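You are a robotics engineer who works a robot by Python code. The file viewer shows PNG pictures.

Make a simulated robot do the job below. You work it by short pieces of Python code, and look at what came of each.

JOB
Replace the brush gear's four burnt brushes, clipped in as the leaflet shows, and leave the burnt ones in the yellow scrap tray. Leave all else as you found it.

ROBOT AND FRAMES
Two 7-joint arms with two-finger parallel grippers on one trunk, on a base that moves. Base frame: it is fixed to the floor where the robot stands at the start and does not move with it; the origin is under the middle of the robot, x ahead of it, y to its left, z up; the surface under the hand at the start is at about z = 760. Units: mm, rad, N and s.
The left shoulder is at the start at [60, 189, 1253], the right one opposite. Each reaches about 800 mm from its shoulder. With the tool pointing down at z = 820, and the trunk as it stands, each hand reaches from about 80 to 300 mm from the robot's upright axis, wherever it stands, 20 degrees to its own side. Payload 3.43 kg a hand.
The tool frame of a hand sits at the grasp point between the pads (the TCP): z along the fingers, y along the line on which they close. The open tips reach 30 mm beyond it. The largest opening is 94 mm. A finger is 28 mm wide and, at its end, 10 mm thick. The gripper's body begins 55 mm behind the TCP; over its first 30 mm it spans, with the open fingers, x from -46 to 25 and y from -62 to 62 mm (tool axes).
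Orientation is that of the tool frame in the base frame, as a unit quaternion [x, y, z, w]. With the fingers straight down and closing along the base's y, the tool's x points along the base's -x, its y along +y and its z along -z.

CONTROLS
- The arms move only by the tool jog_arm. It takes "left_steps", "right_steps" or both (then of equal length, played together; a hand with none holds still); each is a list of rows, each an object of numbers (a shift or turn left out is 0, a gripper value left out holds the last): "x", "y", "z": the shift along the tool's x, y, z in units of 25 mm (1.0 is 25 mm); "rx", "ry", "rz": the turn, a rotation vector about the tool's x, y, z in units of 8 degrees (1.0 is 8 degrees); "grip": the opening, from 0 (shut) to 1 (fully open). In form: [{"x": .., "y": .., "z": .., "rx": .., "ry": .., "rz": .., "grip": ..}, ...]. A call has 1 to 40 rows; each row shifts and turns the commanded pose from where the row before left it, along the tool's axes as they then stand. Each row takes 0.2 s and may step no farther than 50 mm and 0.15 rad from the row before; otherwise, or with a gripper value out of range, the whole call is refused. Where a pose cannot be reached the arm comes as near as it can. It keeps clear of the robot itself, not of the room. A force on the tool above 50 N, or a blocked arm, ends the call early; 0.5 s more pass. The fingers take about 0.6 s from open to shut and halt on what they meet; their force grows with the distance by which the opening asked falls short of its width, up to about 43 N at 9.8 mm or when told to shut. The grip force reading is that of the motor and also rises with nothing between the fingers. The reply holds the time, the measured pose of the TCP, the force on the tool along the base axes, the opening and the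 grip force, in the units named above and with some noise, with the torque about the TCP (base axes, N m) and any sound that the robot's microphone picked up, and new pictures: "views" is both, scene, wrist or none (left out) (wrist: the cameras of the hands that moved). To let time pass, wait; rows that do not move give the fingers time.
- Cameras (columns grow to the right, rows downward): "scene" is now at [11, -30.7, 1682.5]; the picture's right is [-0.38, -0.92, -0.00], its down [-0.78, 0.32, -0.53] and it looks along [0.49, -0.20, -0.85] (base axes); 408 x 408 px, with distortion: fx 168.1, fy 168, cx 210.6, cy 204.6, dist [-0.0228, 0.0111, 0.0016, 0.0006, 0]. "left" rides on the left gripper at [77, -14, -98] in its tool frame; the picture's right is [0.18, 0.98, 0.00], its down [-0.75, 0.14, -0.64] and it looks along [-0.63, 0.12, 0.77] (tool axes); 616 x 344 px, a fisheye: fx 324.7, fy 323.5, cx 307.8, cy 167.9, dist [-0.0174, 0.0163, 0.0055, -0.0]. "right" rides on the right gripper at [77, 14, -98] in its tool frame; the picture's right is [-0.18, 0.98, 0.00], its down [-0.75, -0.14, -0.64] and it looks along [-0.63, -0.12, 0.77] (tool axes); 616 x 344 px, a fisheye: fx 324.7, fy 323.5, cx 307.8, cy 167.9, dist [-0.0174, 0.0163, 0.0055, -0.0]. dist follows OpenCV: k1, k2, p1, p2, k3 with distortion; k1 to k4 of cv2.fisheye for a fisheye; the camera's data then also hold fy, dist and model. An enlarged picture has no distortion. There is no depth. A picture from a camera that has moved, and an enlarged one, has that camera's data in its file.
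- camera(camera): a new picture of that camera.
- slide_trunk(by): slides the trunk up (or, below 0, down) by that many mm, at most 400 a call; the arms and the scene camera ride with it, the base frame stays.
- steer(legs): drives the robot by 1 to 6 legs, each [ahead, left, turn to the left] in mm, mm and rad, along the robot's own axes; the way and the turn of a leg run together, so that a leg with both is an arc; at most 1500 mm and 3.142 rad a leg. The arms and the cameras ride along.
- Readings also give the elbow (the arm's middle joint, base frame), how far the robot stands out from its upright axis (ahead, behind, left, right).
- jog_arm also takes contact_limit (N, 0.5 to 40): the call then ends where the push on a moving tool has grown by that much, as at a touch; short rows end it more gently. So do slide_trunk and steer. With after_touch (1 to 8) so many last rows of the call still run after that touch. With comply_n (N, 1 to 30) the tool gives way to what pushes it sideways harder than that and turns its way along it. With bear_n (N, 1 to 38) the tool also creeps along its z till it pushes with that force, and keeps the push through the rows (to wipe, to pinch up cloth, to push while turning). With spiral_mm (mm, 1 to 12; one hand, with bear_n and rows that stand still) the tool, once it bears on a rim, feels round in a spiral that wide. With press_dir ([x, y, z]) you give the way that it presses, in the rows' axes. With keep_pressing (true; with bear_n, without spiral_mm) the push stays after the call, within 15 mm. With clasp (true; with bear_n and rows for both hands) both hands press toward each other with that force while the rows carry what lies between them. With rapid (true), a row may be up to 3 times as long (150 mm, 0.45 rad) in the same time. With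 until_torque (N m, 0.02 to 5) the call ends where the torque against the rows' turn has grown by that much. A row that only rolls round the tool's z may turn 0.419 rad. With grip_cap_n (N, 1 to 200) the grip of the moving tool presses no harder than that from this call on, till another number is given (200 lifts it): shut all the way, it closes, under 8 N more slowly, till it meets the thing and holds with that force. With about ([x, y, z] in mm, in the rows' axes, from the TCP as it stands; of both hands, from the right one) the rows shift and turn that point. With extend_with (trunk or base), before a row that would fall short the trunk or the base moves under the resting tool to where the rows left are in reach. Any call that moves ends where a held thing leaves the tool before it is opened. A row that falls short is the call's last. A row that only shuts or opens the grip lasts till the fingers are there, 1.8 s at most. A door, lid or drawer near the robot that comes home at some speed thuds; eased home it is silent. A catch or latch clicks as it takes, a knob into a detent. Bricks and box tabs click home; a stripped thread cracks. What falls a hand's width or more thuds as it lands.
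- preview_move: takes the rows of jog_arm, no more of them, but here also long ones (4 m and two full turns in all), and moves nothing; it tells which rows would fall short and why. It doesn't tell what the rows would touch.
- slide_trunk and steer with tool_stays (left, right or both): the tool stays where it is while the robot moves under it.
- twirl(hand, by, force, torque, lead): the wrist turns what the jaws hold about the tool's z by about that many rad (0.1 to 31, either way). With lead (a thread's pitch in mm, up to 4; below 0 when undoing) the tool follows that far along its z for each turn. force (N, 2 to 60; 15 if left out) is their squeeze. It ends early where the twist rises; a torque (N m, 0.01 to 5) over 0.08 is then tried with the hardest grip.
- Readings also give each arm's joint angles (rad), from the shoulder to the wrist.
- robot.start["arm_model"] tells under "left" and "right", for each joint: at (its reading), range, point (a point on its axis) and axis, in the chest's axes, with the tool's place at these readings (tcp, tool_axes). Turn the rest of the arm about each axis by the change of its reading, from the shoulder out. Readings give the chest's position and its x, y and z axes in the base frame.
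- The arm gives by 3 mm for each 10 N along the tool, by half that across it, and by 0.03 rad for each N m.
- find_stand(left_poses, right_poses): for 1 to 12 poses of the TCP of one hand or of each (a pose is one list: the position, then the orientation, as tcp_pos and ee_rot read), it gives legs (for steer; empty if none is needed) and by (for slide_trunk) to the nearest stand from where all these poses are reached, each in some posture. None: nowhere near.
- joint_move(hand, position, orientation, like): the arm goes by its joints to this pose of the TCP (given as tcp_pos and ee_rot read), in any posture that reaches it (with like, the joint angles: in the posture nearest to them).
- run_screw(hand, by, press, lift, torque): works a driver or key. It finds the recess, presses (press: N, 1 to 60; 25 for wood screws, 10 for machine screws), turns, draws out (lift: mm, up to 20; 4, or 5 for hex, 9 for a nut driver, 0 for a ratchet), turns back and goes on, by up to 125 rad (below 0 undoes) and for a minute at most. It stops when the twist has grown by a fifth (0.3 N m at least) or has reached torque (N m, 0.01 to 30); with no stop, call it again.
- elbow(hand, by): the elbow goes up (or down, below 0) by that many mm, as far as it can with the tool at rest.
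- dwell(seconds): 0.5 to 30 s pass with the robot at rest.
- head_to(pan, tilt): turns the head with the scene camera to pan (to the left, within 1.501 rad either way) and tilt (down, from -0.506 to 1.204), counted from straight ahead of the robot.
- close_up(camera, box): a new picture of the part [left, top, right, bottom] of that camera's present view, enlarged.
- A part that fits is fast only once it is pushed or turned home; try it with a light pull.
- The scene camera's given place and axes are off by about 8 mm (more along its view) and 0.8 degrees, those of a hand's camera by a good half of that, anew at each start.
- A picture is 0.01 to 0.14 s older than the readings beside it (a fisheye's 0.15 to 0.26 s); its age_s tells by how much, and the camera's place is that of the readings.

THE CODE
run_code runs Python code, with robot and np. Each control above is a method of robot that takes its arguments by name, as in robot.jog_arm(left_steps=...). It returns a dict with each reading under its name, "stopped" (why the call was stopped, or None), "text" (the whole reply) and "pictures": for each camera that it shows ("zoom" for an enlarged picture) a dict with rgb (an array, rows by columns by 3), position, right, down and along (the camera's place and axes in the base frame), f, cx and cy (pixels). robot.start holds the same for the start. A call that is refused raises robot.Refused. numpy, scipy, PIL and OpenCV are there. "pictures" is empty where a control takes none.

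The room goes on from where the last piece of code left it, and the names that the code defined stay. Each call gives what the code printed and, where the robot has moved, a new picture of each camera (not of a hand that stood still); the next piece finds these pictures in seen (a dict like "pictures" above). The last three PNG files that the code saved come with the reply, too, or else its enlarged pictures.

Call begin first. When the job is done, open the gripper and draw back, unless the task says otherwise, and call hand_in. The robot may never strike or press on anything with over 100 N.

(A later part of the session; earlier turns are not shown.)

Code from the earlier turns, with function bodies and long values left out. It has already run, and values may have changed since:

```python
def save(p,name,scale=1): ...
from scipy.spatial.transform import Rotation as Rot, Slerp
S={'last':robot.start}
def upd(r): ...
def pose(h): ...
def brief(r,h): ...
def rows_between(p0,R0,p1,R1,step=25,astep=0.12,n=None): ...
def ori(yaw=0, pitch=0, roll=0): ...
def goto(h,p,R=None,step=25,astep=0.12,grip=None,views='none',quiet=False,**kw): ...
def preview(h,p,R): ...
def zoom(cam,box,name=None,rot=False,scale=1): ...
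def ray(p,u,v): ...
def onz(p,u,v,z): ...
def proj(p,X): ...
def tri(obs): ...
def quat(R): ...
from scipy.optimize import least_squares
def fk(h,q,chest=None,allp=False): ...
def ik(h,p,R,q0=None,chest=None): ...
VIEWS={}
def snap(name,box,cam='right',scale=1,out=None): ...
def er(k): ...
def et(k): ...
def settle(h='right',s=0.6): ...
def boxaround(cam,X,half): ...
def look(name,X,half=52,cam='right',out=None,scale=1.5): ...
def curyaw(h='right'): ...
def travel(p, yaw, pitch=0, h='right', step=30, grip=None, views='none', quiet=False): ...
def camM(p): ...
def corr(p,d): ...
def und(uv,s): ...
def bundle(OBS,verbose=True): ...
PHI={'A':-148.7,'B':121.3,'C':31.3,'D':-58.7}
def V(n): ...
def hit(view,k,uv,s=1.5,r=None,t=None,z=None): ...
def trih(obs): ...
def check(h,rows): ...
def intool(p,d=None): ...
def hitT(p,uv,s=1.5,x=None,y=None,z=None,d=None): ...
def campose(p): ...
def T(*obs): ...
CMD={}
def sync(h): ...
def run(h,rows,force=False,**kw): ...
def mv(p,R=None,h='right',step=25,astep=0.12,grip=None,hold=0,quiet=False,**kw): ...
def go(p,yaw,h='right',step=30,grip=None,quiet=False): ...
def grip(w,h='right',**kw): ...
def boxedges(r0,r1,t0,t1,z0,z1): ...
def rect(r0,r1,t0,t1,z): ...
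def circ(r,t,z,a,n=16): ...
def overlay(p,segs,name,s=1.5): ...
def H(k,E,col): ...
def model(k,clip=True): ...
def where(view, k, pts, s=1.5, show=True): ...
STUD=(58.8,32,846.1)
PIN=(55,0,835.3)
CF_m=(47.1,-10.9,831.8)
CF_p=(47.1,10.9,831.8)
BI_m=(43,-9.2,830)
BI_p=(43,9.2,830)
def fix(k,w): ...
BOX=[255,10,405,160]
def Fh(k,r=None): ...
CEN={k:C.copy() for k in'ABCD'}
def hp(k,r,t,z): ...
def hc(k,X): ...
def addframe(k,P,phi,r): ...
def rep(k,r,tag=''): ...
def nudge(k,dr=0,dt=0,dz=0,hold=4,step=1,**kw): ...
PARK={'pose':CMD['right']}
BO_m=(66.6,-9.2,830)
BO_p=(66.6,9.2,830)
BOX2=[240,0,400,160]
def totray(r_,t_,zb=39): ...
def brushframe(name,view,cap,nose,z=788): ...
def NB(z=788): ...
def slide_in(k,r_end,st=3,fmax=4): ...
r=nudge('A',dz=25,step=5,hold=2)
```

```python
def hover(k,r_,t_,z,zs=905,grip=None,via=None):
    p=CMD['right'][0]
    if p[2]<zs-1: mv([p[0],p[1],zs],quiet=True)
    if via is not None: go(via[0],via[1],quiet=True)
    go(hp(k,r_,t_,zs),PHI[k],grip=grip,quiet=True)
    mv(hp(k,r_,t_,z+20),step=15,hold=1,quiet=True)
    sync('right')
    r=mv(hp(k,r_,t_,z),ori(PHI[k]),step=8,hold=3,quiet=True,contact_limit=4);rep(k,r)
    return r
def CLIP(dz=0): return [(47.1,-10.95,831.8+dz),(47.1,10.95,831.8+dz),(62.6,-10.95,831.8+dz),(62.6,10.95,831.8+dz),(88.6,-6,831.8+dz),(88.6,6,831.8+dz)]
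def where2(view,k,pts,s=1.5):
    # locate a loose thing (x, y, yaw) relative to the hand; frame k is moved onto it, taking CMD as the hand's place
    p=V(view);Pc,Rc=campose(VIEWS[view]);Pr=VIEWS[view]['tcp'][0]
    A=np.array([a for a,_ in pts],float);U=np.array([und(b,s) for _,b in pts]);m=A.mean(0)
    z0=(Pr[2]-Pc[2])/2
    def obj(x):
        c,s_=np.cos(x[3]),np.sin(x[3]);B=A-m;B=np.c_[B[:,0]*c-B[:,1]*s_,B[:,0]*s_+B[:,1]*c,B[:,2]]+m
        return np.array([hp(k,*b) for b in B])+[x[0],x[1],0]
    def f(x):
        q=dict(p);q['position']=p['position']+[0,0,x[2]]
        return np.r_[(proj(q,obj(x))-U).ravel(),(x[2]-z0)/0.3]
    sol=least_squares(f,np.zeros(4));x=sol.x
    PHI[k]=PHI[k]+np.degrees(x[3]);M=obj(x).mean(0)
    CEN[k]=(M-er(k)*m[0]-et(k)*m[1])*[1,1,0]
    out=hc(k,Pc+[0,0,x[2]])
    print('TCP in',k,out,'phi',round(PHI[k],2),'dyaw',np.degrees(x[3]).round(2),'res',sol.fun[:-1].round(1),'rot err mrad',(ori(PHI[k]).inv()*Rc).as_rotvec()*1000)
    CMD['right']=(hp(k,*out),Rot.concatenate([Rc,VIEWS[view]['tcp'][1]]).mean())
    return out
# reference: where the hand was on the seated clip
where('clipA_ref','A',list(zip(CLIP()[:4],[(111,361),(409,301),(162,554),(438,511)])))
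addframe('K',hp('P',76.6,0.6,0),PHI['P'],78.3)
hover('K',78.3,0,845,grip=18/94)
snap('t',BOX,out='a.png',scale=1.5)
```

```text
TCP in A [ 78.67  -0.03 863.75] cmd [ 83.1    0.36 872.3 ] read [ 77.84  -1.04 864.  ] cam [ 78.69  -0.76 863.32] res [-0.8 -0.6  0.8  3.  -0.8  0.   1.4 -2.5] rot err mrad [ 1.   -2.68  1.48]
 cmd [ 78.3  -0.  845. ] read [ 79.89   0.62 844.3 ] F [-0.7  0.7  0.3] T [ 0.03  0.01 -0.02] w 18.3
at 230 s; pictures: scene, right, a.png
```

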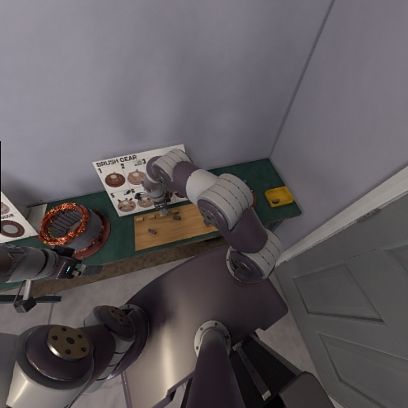

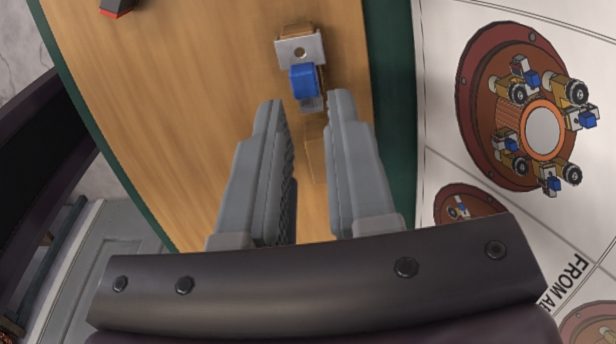

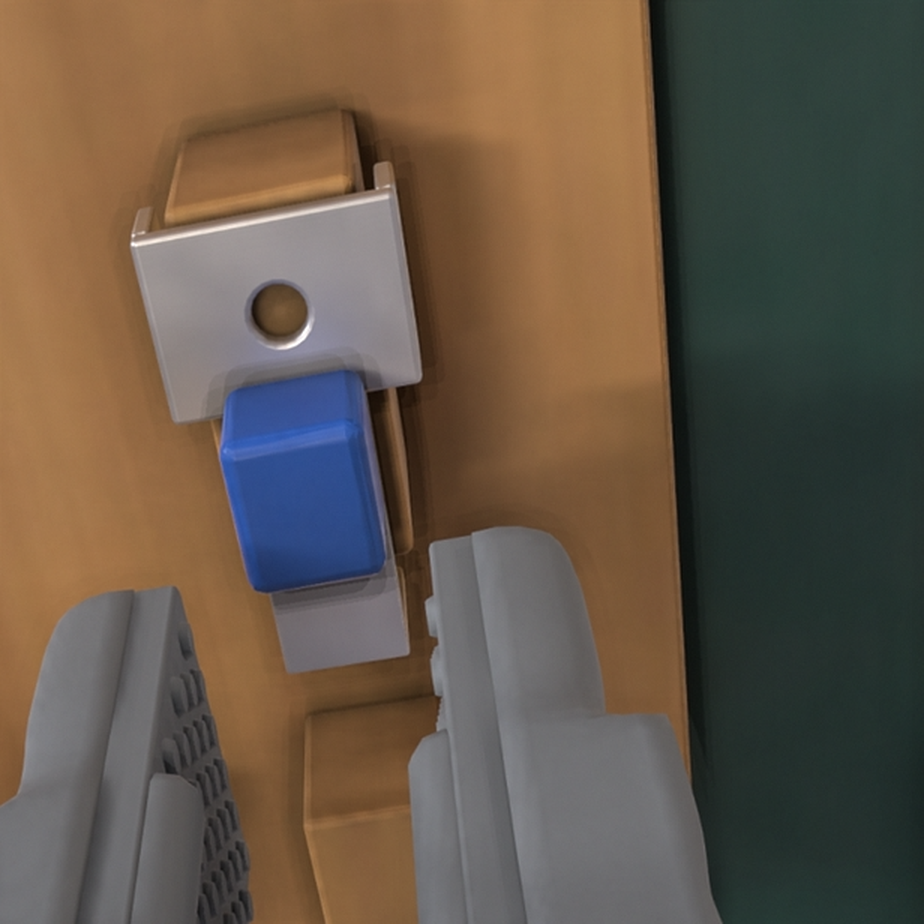

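```python
where2('t','K',list(zip(CLIP(-41.1),[(130,245),(395,193),(174,423),(423,381),(287,673),(410,654)])))
mv(hp('K',78.6,0,838),ori(PHI['K']),step=5,hold=1,quiet=True)
r=mv(hp('K',78.6,0,822.9),step=3,hold=3,quiet=True,contact_limit=3);rep('K',r)
def cmp(a,b,name):
    A=VIEWS[a]['rgb'].astype(float);B=VIEWS[b]['rgb'].astype(float)
    g=lambda I:I.mean(2)/I.mean()*110
    save(np.clip(np.stack([g(A),g(B),g(B)],2),0,255).astype(np.uint8),name,1.5)
snap('t',BOX,out='a.png',scale=1.5)
```

```text
TCP in K [ 80.02   0.19 844.51] phi -103.73 dyaw 0.07 res [-0.5 -1.1  0.4  0.2 -0.3  1.1  0.2 -0.1 -0.1  0.2  0.4 -0. ] rot err mrad [ 2.51 -1.44  1.06]
 cmd [ 78.6   0.  822.9] read [ 78.27  -1.56 823.2 ] F [0.7 0.3 0. ] T [ 0.01 -0.01  0.01] w 18.3
at 233 s; pictures: scene, right, a.png
```

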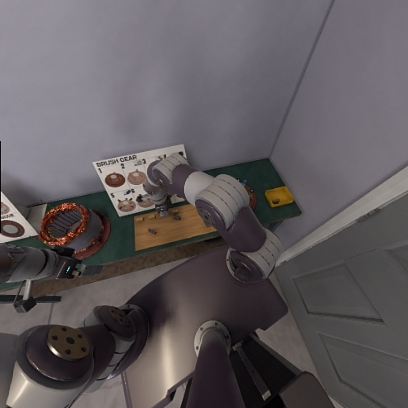

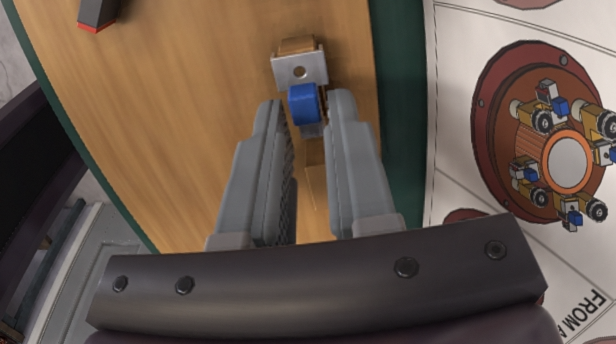

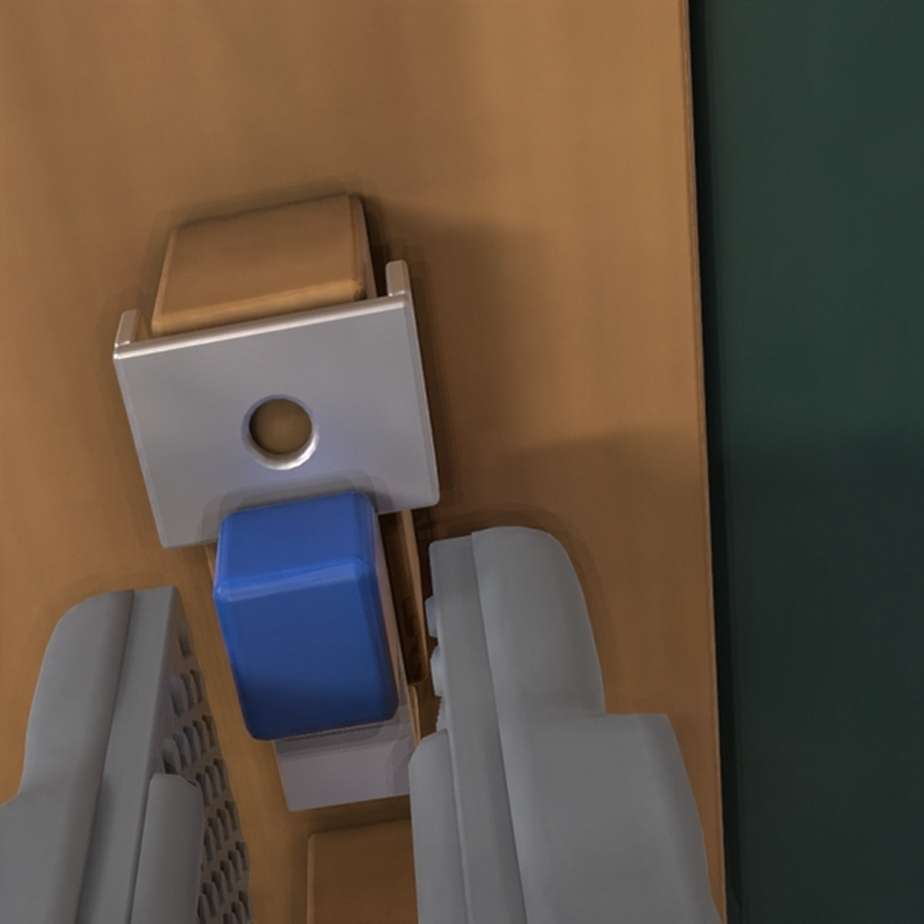

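```python
r=grip(0);rep('K',r)
mv(CMD['right'][0]+[0,0,25],step=5,quiet=True)
hover('A',79,0,882,zs=915)
snap('t',BOX,out='a.png',scale=1.5)
```

```text
t 233.7 right pos [569.2, -38.0, 823.3] q [0.787, 0.617, -0.001, 0.004] F [1.5, -0.5, 0.1] T [0.0, 0.02, 0.03] w 10.6 ff 42.5 stop None
 cmd [ 78.6   0.  822.9] read [ 78.32  -1.34 823.3 ] F [0.1 1.6 0.1] T [-0.02 -0.    0.03] w 10.6  
 cmd [ 79.  -0. 882.] read [ 77.89   1.74 883.2 ] F [-0.1  0.3  0.1] T [0.05 0.   0.  ] w 10.6
at 243 s; pictures: scene, right, a.png
```

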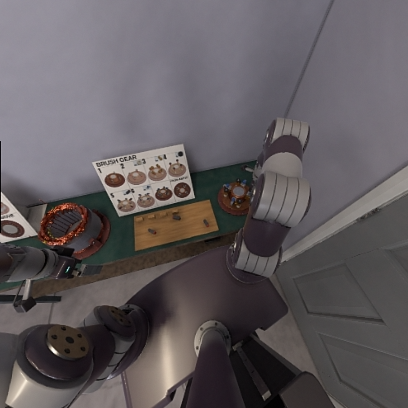

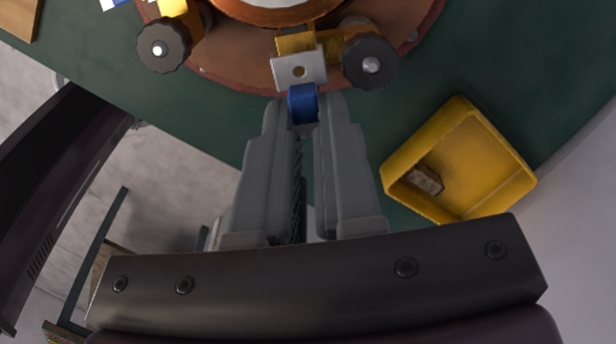

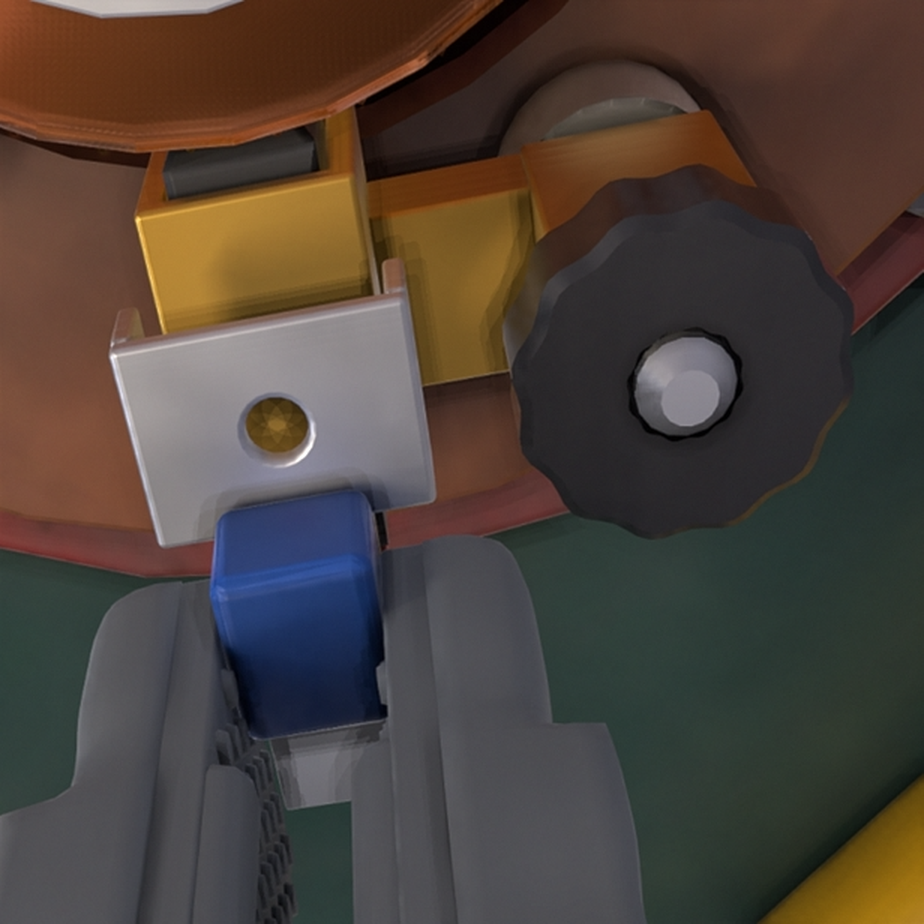

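```python
wref,_=where('clipA_ref','A',[(STUD,(748,500)),(BI_m,(127,294)),(BI_p,(379,240))])
w,q=where('t','A',[(STUD,(690,398)),(BI_m,(135,220)),(BI_p,(359,174))])
fix('A',w)
r=mv(hp('A',wref[0]+0.55,0.1,879),step=1.5,hold=2,quiet=True);rep('A',r)
r=mv(hp('A',wref[0]+0.55,0.1,871),step=1.5,hold=3,quiet=True,contact_limit=3);rep('A',r)
snap('t',BOX,out='a.png',scale=1.5)
```

```text
TCP in A [ 78.28  -0.11 864.49] cmd [ 79.  -0. 882.] read [ 77.84  -1.04 864.  ] cam [ 78.69  -0.76 863.32] res [ 2.9 -1.6 -1.6 -1.3 -0.9  3.3] rot err mrad [ 1.   -2.68  1.48]
TCP in A [ 77.99   1.24 883.07] cmd [ 79.  -0. 882.] read [ 77.89   1.74 883.2 ] cam [ 79.45   0.48 882.21] res [ 0.9  1.1 -1.4 -2.1  0.5  0.8] rot err mrad [ 1.35 -2.44 -5.23]
 cmd [ 78.83   0.1  879.  ] read [ 80.    -0.95 878.5 ] F [-0.4 -0.5  0.2] T [0.01 0.   0.03] w 10.6  
 cmd [ 78.83   0.1  871.  ] read [ 80.13  -2.08 869.  ] F [-0.5  0.8 -0.8] T [-0.03  0.02  0.  ] w 10.6
at 246 s; pictures: scene, right, a.png
```

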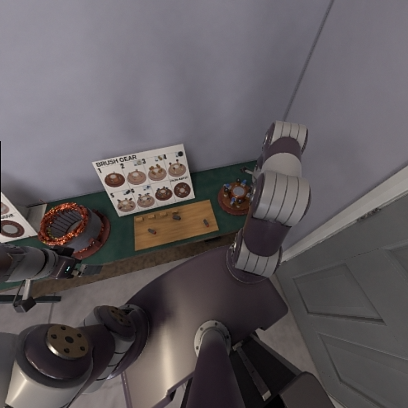

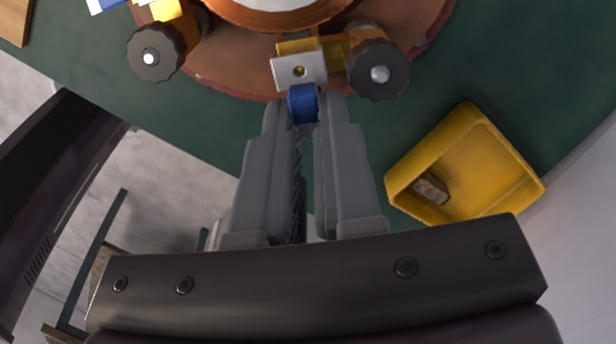

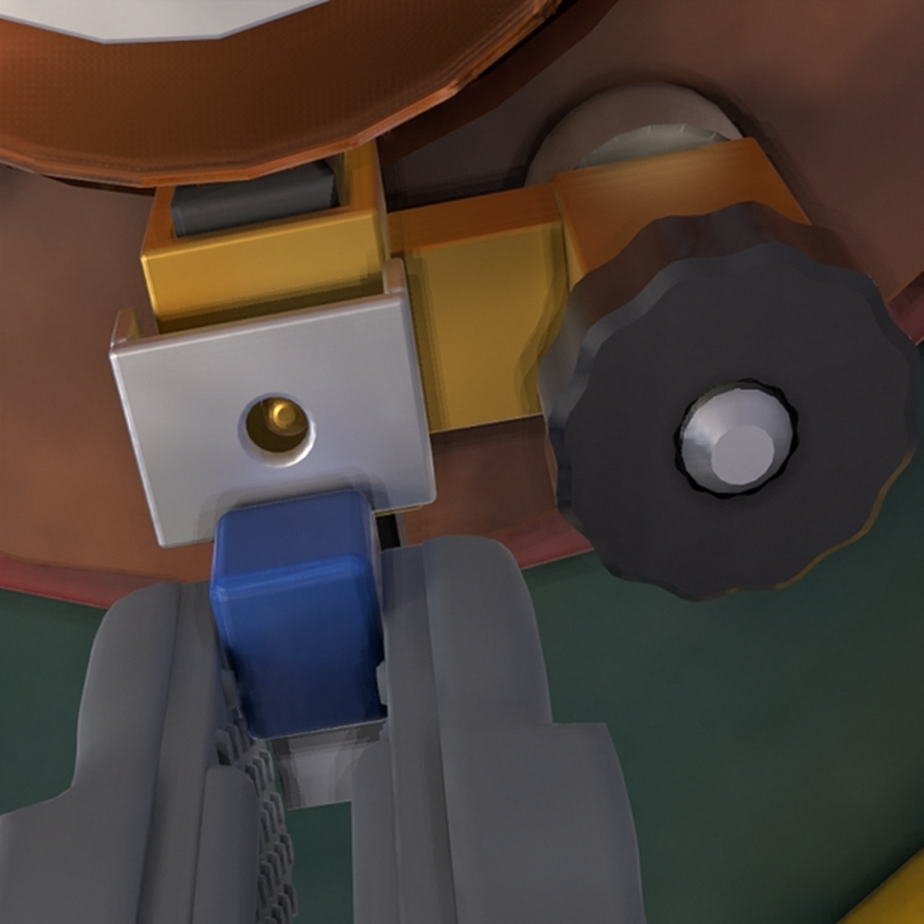

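```python
w,q=where('t','A',[(STUD,(742,455)),(PIN,(282,412)),(BI_m,(140,258)),(BI_p,(380,208))])
def press(k,zmin=860,fmax=12):
    while CMD['right'][0][2]>zmin:
        F=Fh(k)[0];dr=np.clip(0.15*F[0],-.4,.4) if abs(F[0])>1.5 else 0;dt=np.clip(0.15*F[1],-.4,.4) if abs(F[1])>1.5 else 0
        r=nudge(k,dr=dr,dt=dt,dz=-1,hold=3)
        if r['stopped'] or Fh(k)[0][2]>fmax or 'click' in r['text']:return r
press('A',fmax=8)
snap('t',BOX,out='a.png',scale=1.5)
```

```text
TCP in A [ 79.03  -0.21 870.12] cmd [ 78.83   0.1  871.  ] read [ 80.13  -2.08 869.  ] cam [ 80.15   0.41 870.18] res [ 0.2  0.3  2.5  2.7 -3.3 -3.6  0.8  0.3] rot err mrad [ 3.65 -4.27 -6.61]
 cmd [ 78.83   0.1  870.  ] read [ 79.54  -1.14 868.2 ] F [-0.5  2.5 -1.1] T [ 0.1   0.05 -0.04] w 10.6  
 cmd [ 78.83   0.48 869.  ] read [ 80.39   0.45 868.1 ] F [-1.9  1.1  1.7] T [0.04 0.03 0.  ] w 10.6  
 cmd [ 78.55   0.48 868.  ] read [ 80.06  -1.81 868.5 ] F [-0.8  0.6  0.3] T [-0.03  0.01 -0.02] w 10.6  
 cmd [ 78.55   0.48 867.  ] read [ 79.98  -1.17 866.7 ] F [-0.1  0.2  0.2] T [0.01 0.04 0.01] w 10.6  
 cmd [ 78.55   0.48 866.  ] read [ 81.    -0.85 866.1 ] F [ 0.7 -0.3 -0.2] T [ 0.   -0.04  0.01] w 10.6  
 cmd [ 78.55   0.48 865.  ] read [ 80.44   0.54 865.8 ] F [-1.5  0.3  0.5] T [0.08 0.07 0.03] w 10.6  ['heard: snap']
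 cmd [ 78.55   0.48 864.  ] read [ 80.44   0.54 865.8 ] F [-0.8  0.6  2.3] T [0.08 0.05 0.  ] w 10.6  
 cmd [ 78.55   0.48 863.  ] read [ 80.44   0.54 865.7 ] F [ 0.2 -0.2  4.3] T [0.12 0.03 0.02] w 10.6  
 cmd [ 78.55   0.48 862.  ] read [ 80.47   0.4  865.6 ] F [-0.1  0.4  6.4] T [ 0.08  0.07 -0.01] w 10.6  
 cmd [ 78.55   0.48 861.  ] read [ 80.47   0.4  865.6 ] F [0.1 0.8 9. ] T [0.1  0.12 0.04] w 10.6
at 256 s; pictures: scene, right, a.png
```

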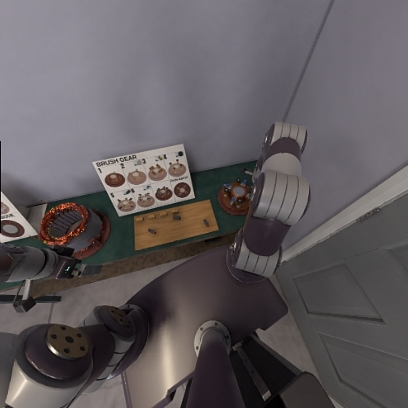

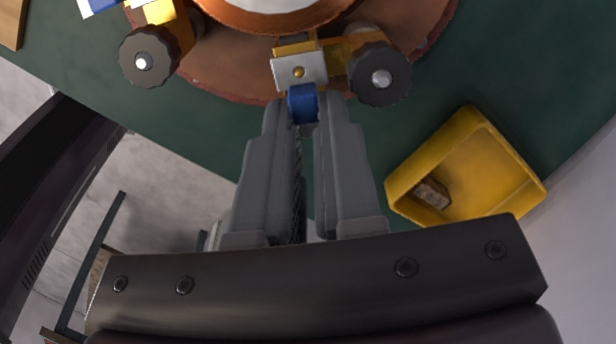

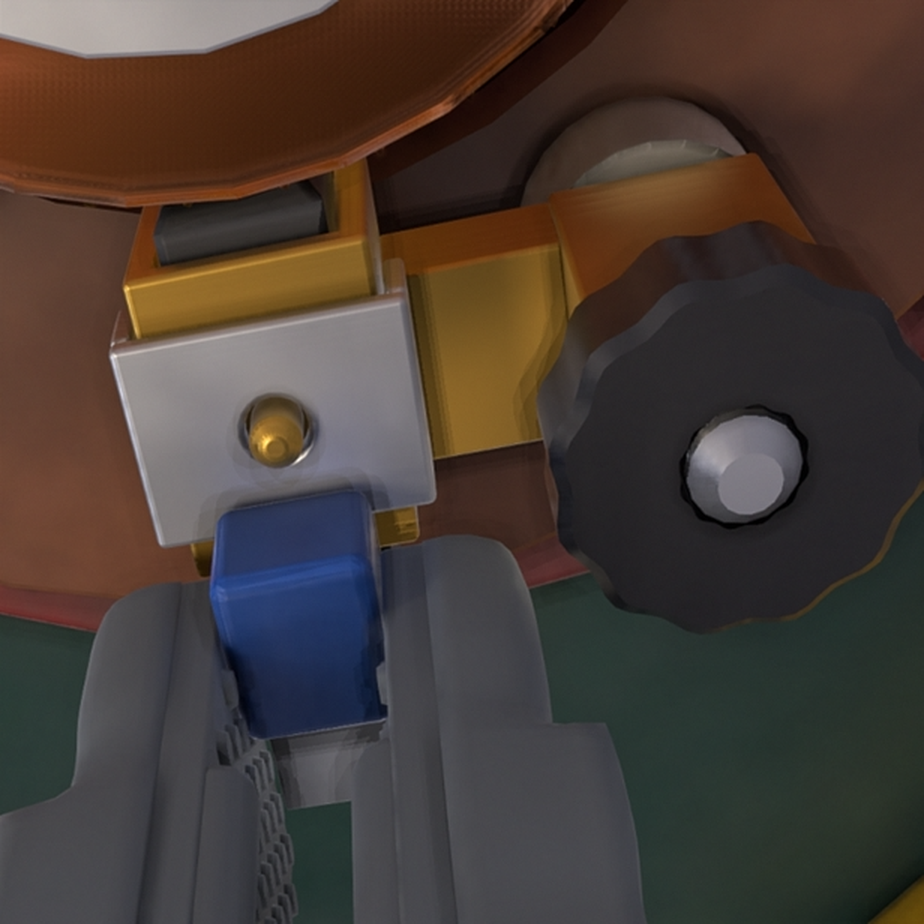

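```python
nudge('A',dz=3.5,hold=2)
r=grip(15.5);rep('A',r)
nudge('A',dz=18,step=3,hold=2)
snap('A_done',BOX,out='b.png',scale=1.2)
hover('D',78.5,0,879,grip=16/94);print(S['last']['right_joint angles'])
snap('t',BOX,out='a.png',scale=1.5)
```

```text
cmd [ 78.55   0.48 864.5 ] read [ 80.44   0.54 865.7 ] F [-0.5 -0.2  3.3] T [ 0.07  0.03 -0.01] w 10.6  
t 258.3 right pos [409.4, -468.9, 864.6] q [0.962, 0.273, 0.0, -0.002] F [-0.5, -0.6, 0.1] T [0.01, 0.01, 0.02] w 15.8 ff 0.0 stop None
 cmd [ 78.55   0.48 864.5 ] read [ 79.81  -0.49 864.6 ] F [0.7 0.3 0.1] T [-0.01 -0.    0.02] w 15.8  
 cmd [ 78.55   0.48 882.5 ] read [ 80.31  -0.44 881.2 ] F [ 0.1 -0.4  0. ] T [-0.03 -0.02 -0.05] w 15.8  
 cmd [ 78.5  -0.  879. ] read [ 78.93   0.17 878.7 ] F [-0.6 -0.1  0.2] T [-0.01  0.02 -0.01] w 15.8  
[0.665, 0.757, 0.654, 0.988, 0.002, 0.742, 0.358]
at 266 s; pictures: scene, right, b.png, a.png
```

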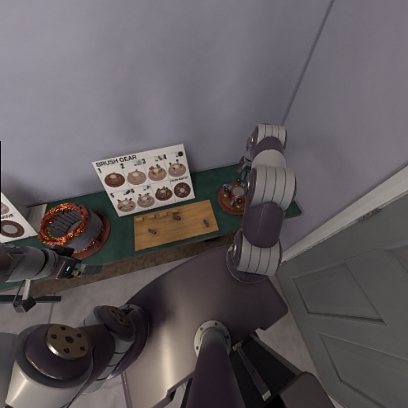

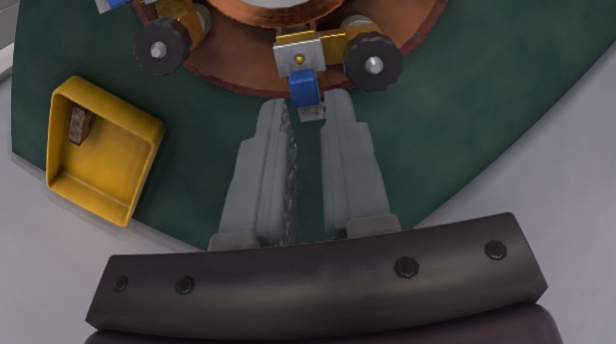

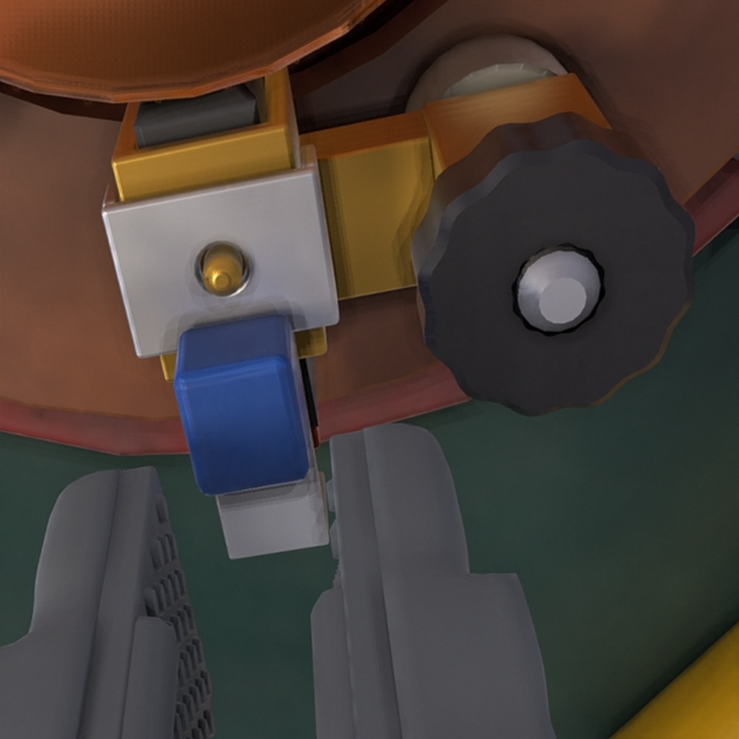

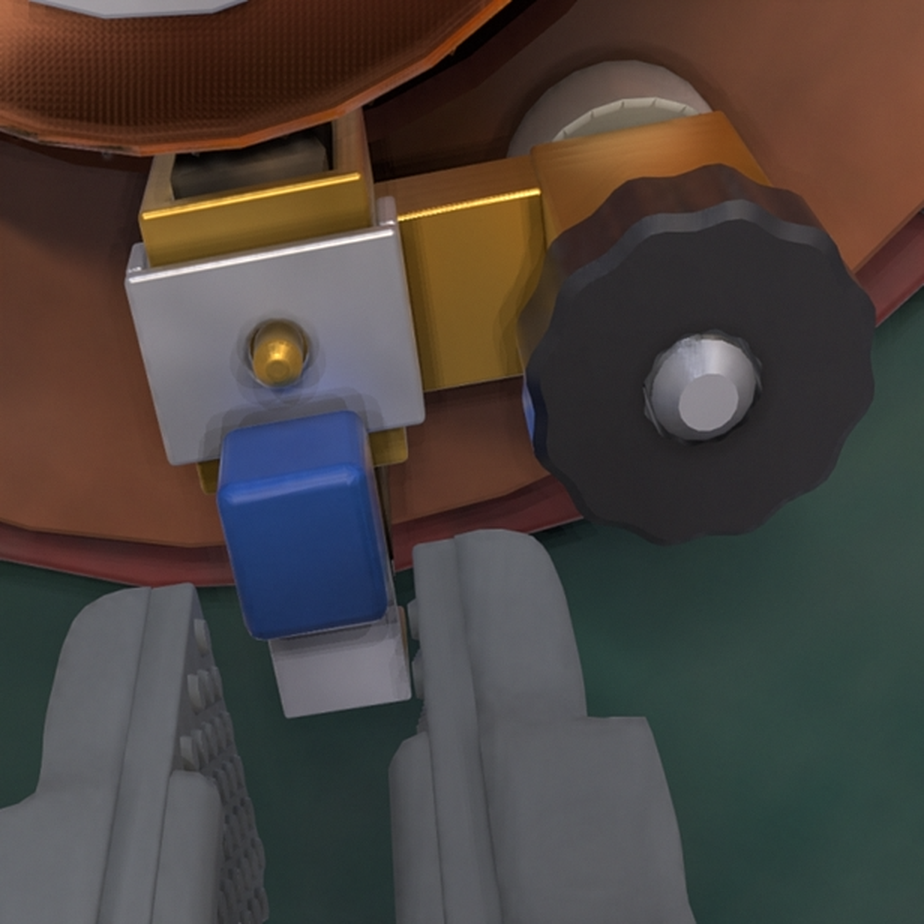

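```python
def takeclip(k):
    mv(hp(k,78.5,-0.1,877),step=3,hold=1,quiet=True)
    r=mv(hp(k,78.5,-0.1,864.5),step=3,hold=3,contact_limit=3,quiet=True);rep(k,r)
    if r['stopped']: return False
    r=grip(0);rep(k,r)
    snap('clip%s_ref'%k,BOX,out='b.png',scale=1.5)
    F=Fh(k)[0]
    if np.linalg.norm(F)>6 or not 10<r['right_grip_width']<12: return False
    for dz in(2,2,4):
        r=nudge(k,dz=dz,hold=2,contact_limit=15)
        if r['stopped']: return False
    nudge(k,dz=18,step=4,hold=2)
    return True
w,q=where('t','D',[(STUD,(708,402)),(PIN,(278,366)),(CF_m,(125,280)),(CF_p,(398,227)),(BI_m,(139,218)),(BI_p,(367,174))])
fix('D',w)
ok=takeclip('D');print(ok)
snap('t',BOX,out='a.png',scale=1.2)
```

```text
TCP in D [ 79.08   0.13 879.82] cmd [ 78.5  -0.  879. ] read [ 78.93   0.17 878.7 ] cam [ 78.95  -0.07 879.9 ] res [ 0.7 -2.3  0.9  2.7  0.5  0.5 -0.   1.8 -2.2 -0.9  0.2 -1.3] rot err mrad [-1.63  1.01  1.71]
 cmd [ 78.5  -0.1 864.5] read [ 77.4   -0.42 864.5 ] F [-0.6 -0.1 -0.9] T [ 0.04  0.   -0.02] w 15.8  
t 269.2 right pos [517.7, -494.4, 864.3] q [0.49, 0.871, 0.001, 0.002] F [-0.7, -0.6, 0.5] T [0.02, -0.01, -0.01] w 11.0 ff 43.1 stop None
 cmd [ 78.5  -0.1 864.5] read [ 77.57  -0.52 864.3 ] F [ 0.1 -0.9  0.5] T [ 0.02  0.01 -0.01] w 11.0  
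 cmd [ 78.5  -0.1 866.5] read [ 78.5   -0.15 867.1 ] F [0.5 0.8 0. ] T [ 0.02  0.01 -0.02] w 11.0  ['heard: pop']
 cmd [ 78.5  -0.1 868.5] read [ 79.48  -1.22 868.1 ] F [ 0.4 -0.3 -0.1] T [ 0.03 -0.02  0.02] w 11.0  
 cmd [ 78.5  -0.1 872.5] read [ 79.45  -1.08 872.6 ] F [-0.4  0.8 -0.2] T [0.01 0.02 0.  ] w 11.0  
 cmd [ 78.5  -0.1 890.5] read [ 78.9   -1.22 890.  ] F [-0.4 -0.7  0.7] T [-0.04 -0.    0.01] w 11.0  
True
at 274 s; pictures: scene, right, b.png, a.png
```

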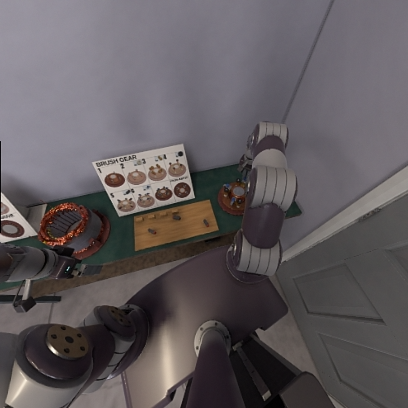

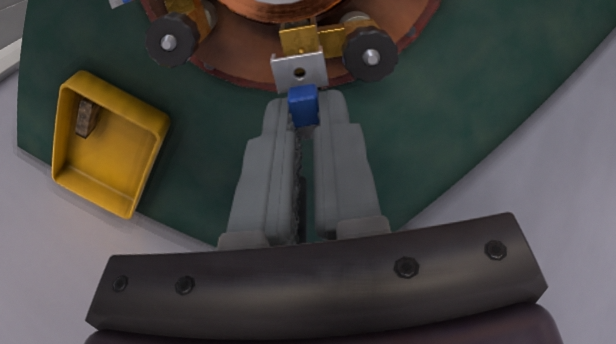

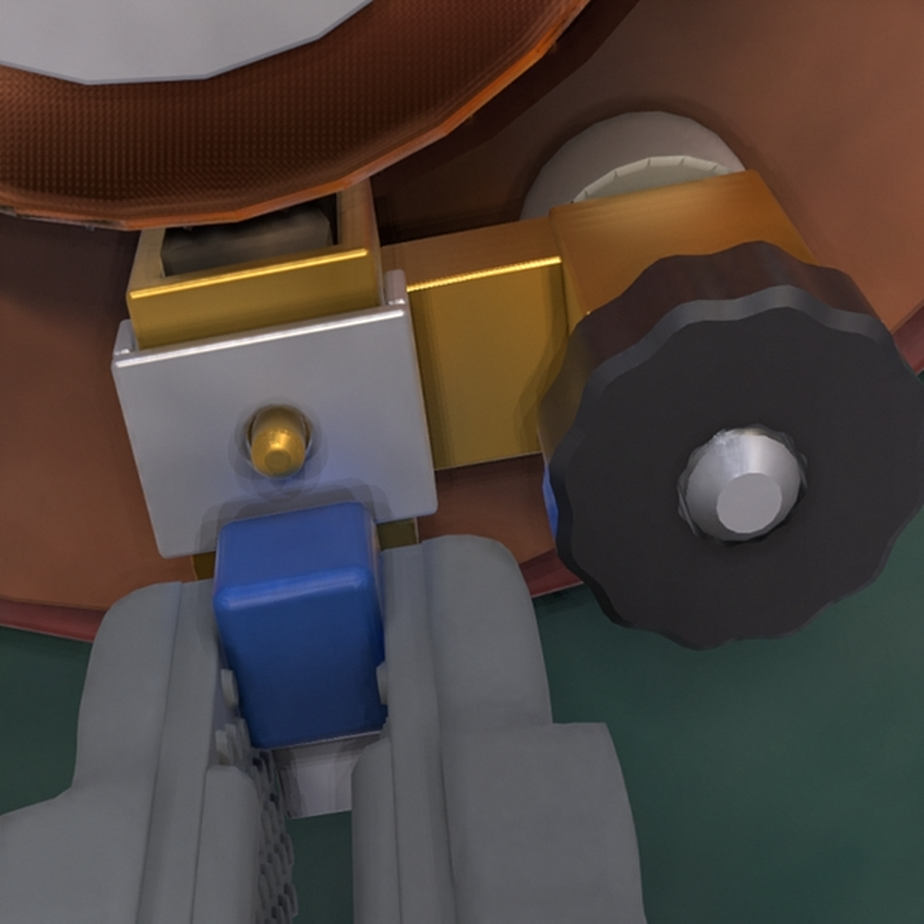

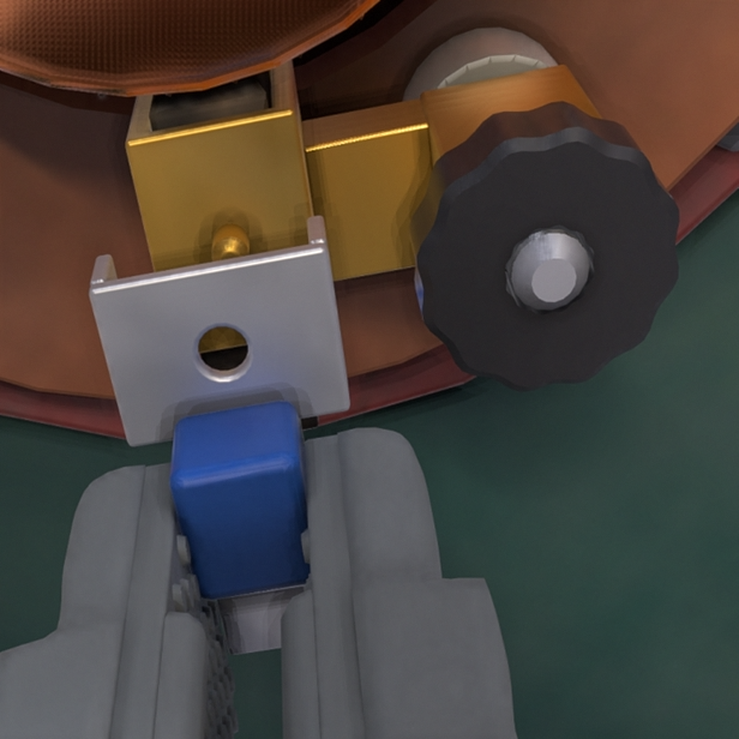

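```python
hover('P',78.5,0,840,zs=915)
snap('t',BOX,out='a.png',scale=1.5)
```

```text
cmd [ 78.5  -0.  840. ] read [ 77.57  -1.72 840.6 ] F [-0.5  0.4  0.1] T [-0.02  0.01  0.  ] w 11.0
at 282 s; pictures: scene, right, a.png
```

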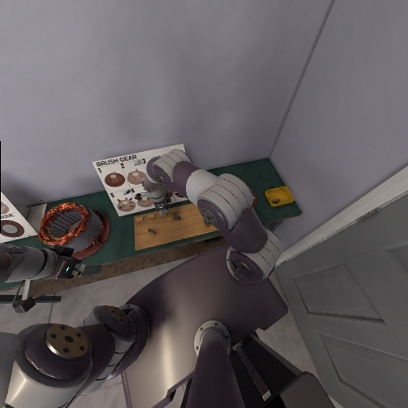

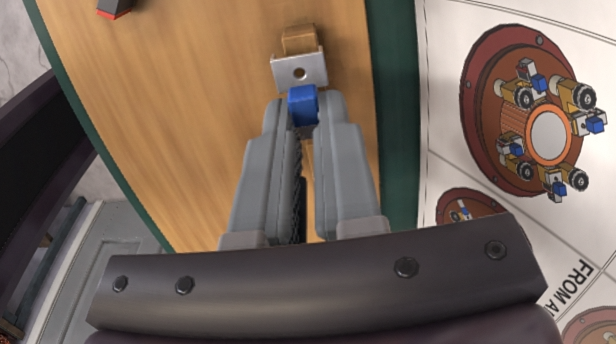

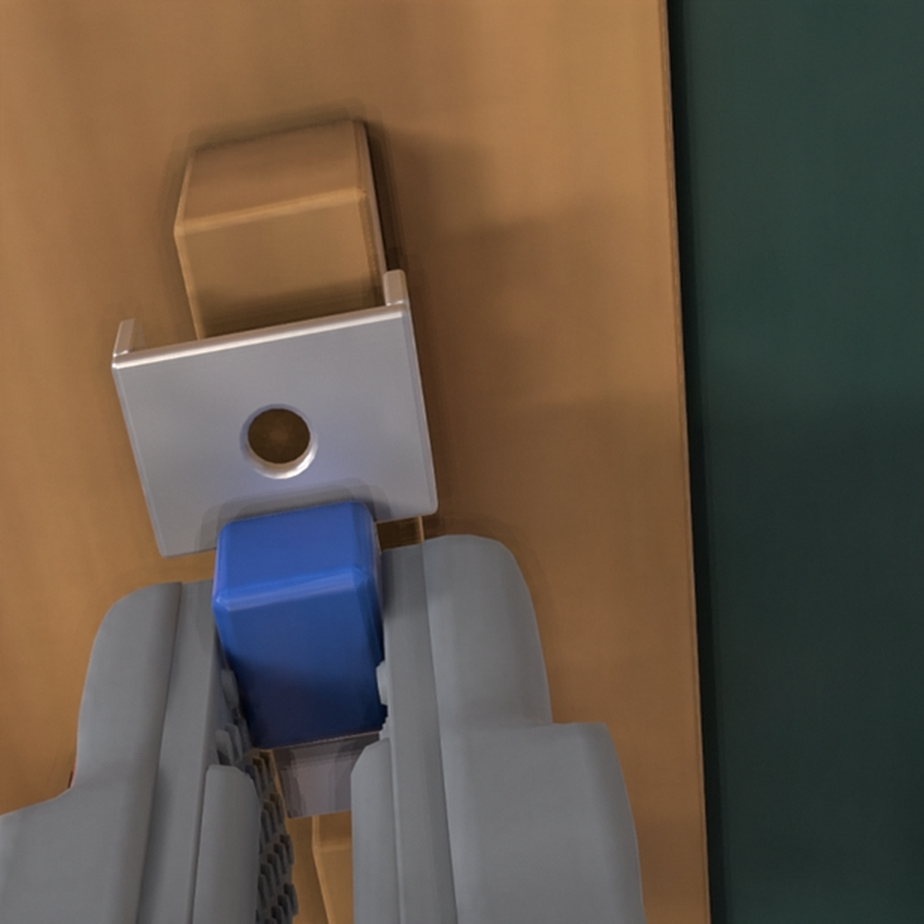

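```python
def park(k='P'):
    mv(hp(k,78.8,0,836),step=3,hold=1,quiet=True)
    r=mv(hp(k,78.8,0,825),step=3,hold=2,quiet=True,contact_limit=3);rep(k,r)
    if r['stopped']: return False
    for i in range(8):
        r=nudge(k,dz=-0.7,hold=3)
        if Fh(k)[0][2]>1.3:break
    else: return False
    nudge(k,dz=0.4,hold=1)
    addframe('K',CMD['right'][0],PHI[k],78.6);PARK['z']=S['last']['right_tcp_pos'][2]
    grip(18)
    mv(CMD['right'][0]+[0,0,22],step=6,hold=2,quiet=True)
    snap('parked',BOX,out='b.png',scale=1)
    return True
BLK=[(44.7,-7.8,788),(44.7,7.8,788)]
w,q=where('t','P',list(zip(BLK,[(173,230),(366,192)])))
fix('P',w)
if park():
    hover('D',83.5,0,868,grip=15.5/94)
    snap('t',BOX,out='a.png',scale=1.5)
```

```text
TCP in P [ 78.56  -0.4  840.57] cmd [ 78.5  -0.  840. ] read [ 77.57  -1.72 840.6 ] cam [ 77.9    0.28 840.28] res [ 0.6 -0.6 -0.2  1.1] rot err mrad [ 3.77  2.23 -1.82]
 cmd [ 78.8   0.  825. ] read [ 77.87   0.83 824.8 ] F [0.2 0.  0.1] T [-0.02  0.03  0.03] w 11.0  
 cmd [ 78.8   0.  824.3] read [ 78.07   0.47 822.7 ] F [-0.3  0.5  0.6] T [-0.03 -0.02 -0.03] w 11.0  
 cmd [ 78.8   0.  823.6] read [ 78.38  -0.38 822.4 ] F [ 0.3  0.1 -0.4] T [ 0.03 -0.    0.  ] w 11.0  
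 cmd [ 78.8   0.  822.9] read [ 78.43  -0.17 822.4 ] F [-0.2 -0.9  3.1] T [-0.03  0.02 -0.02] w 11.0  
 cmd [ 78.8   0.  823.3] read [ 78.53  -0.14 822.4 ] F [-0.7 -1.9  2.9] T [-0.02  0.03  0.  ] w 11.0  
t 288.6 right pos [567.7, -39.6, 822.6] q [0.786, 0.618, 0.0, -0.001] F [0.1, -0.5, 0.8] T [0.01, 0.01, -0.02] w 17.4 ff 0.1 stop None
 cmd [ 83.5   0.  868. ] read [ 84.47   1.6  868.  ] F [ 0.4 -0.7 -0.2] T [ 0.   -0.04  0.  ] w 15.8
at 298 s; pictures: scene, right, b.png, a.png
```

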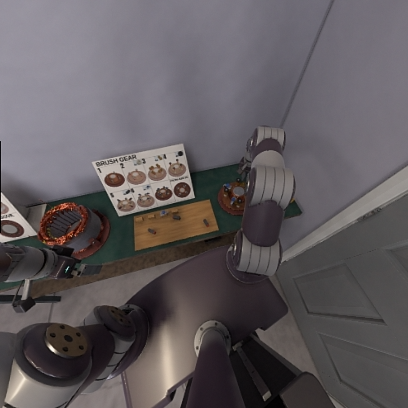

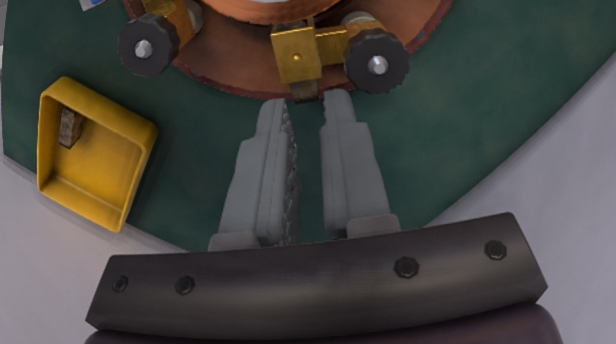

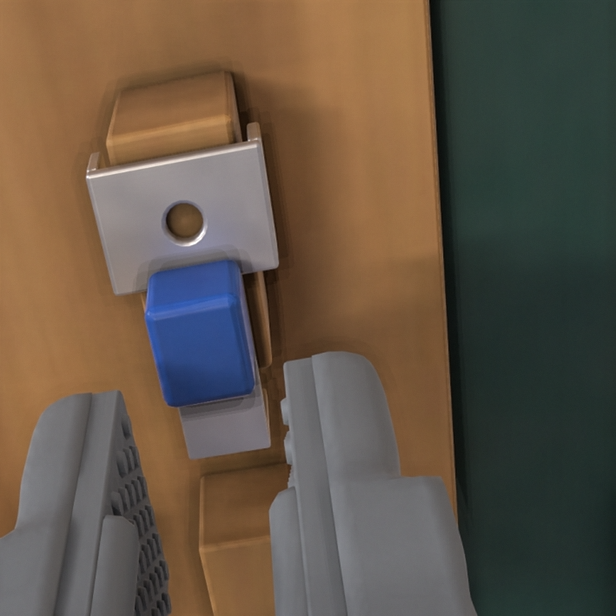

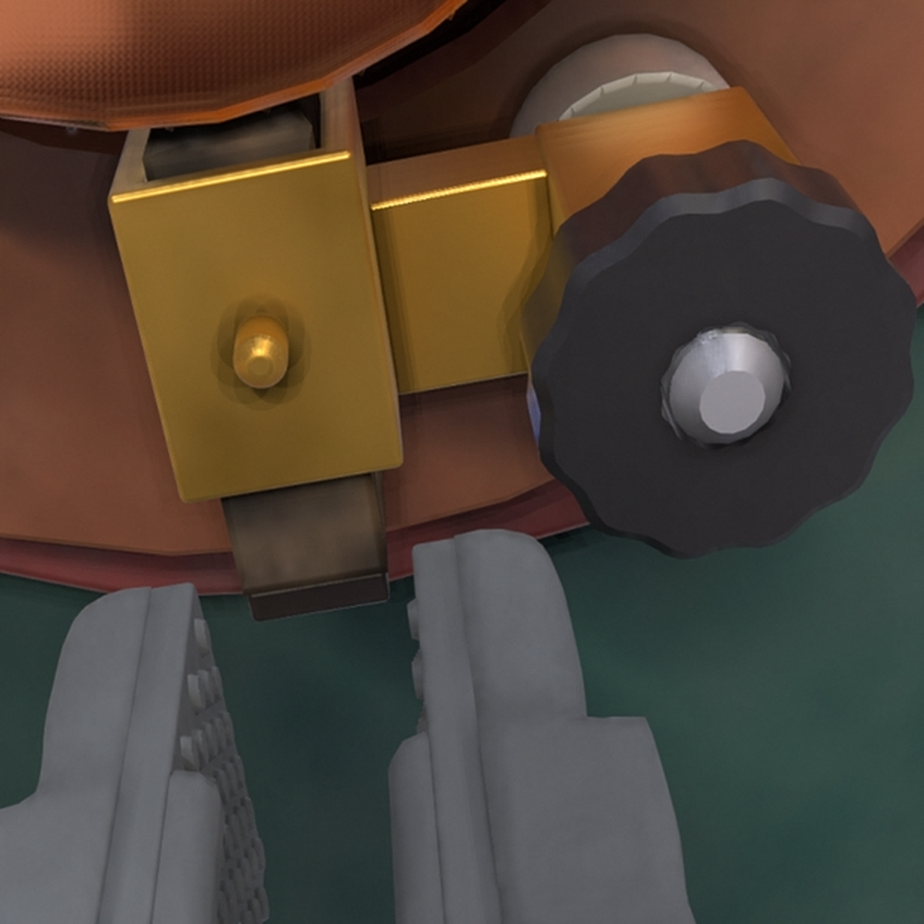

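```python
def pullold(k):
    mv(hp(k,83.5,-0.2,863),step=3,hold=1,quiet=True)
    r=mv(hp(k,83.5,-0.2,847.3),step=2.5,hold=3,contact_limit=3,quiet=True);rep(k,r)
    if r['stopped']: return False
    r=grip(0);rep(k,r)
    snap('old%s_in'%k,BOX,out='b.png',scale=1)
    if not 10<r['right_grip_width']<12.5: return False
    for d in(3,7,10,12):
        F=Fh(k)[0];dt=np.clip(0.15*F[1],-.5,.5) if abs(F[1])>1.2 else 0;dz=np.clip(0.25*F[2],-.7,.7) if abs(F[2])>1.2 else 0
        r=nudge(k,dr=d,dt=dt,dz=dz,step=2,hold=3,contact_limit=8)
        if r['stopped']: return False
    snap('old%s_out'%k,BOX2,out='a.png',scale=1.5)
    return True
w,q=where('t','D',[(STUD,(732,402)),(PIN,(261,364)),(BI_m,(108,201)),(BI_p,(357,153)),(BO_m,(182,502)),(BO_p,(403,464))])
fix('D',w)
print(pullold('D'))
```

```text
TCP in D [ 83.75   0.44 868.47] cmd [ 83.5   0.  868. ] read [ 84.47   1.6  868.  ] cam [ 84.13   1.21 867.09] res [-0.3 -1.3  0.3  2.4 -2.1 -1.   0.5 -1.1 -1.5  0.9  2.5  0.7] rot err mrad [-0.11  2.69 -1.07]
 cmd [ 83.5  -0.2 847.3] read [ 83.72  -1.57 847.2 ] F [ 0.6  0.7 -0.3] T [ 0.02  0.01 -0.01] w 15.8  
t 302.1 right pos [520.1, -500.3, 847.0] q [0.489, 0.872, 0.001, -0.001] F [0.0, -0.7, -0.1] T [0.02, 0.02, -0.02] w 11.4 ff 43.0 stop None
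 cmd [ 83.5  -0.2 847.3] read [ 83.86  -1.54 847.  ] F [ 0.6 -0.4 -0.1] T [-0.01  0.03 -0.02] w 11.4  
 cmd [ 86.5  -0.2 847.3] read [ 86.74  -1.42 847.  ] F [ 0.6  0.4 -0.1] T [0.01 0.03 0.02] w 11.4  
 cmd [ 93.5  -0.2 847.3] read [ 93.04  -0.1  846.8 ] F [-0.7 -0.4  0.1] T [-0.03  0.02  0.03] w 11.4  
 cmd [103.5  -0.2 847.3] read [103.95  -0.06 845.8 ] F [-0.3  0.4  0.5] T [0.   0.04 0.  ] w 11.4  
 cmd [115.5  -0.2 847.3] read [114.74  -1.36 846.8 ] F [-0.2 -0.3  0.6] T [ 0.01  0.04 -0.02] w 11.3  
True
at 309 s; pictures: scene, right, b.png, a.png
```

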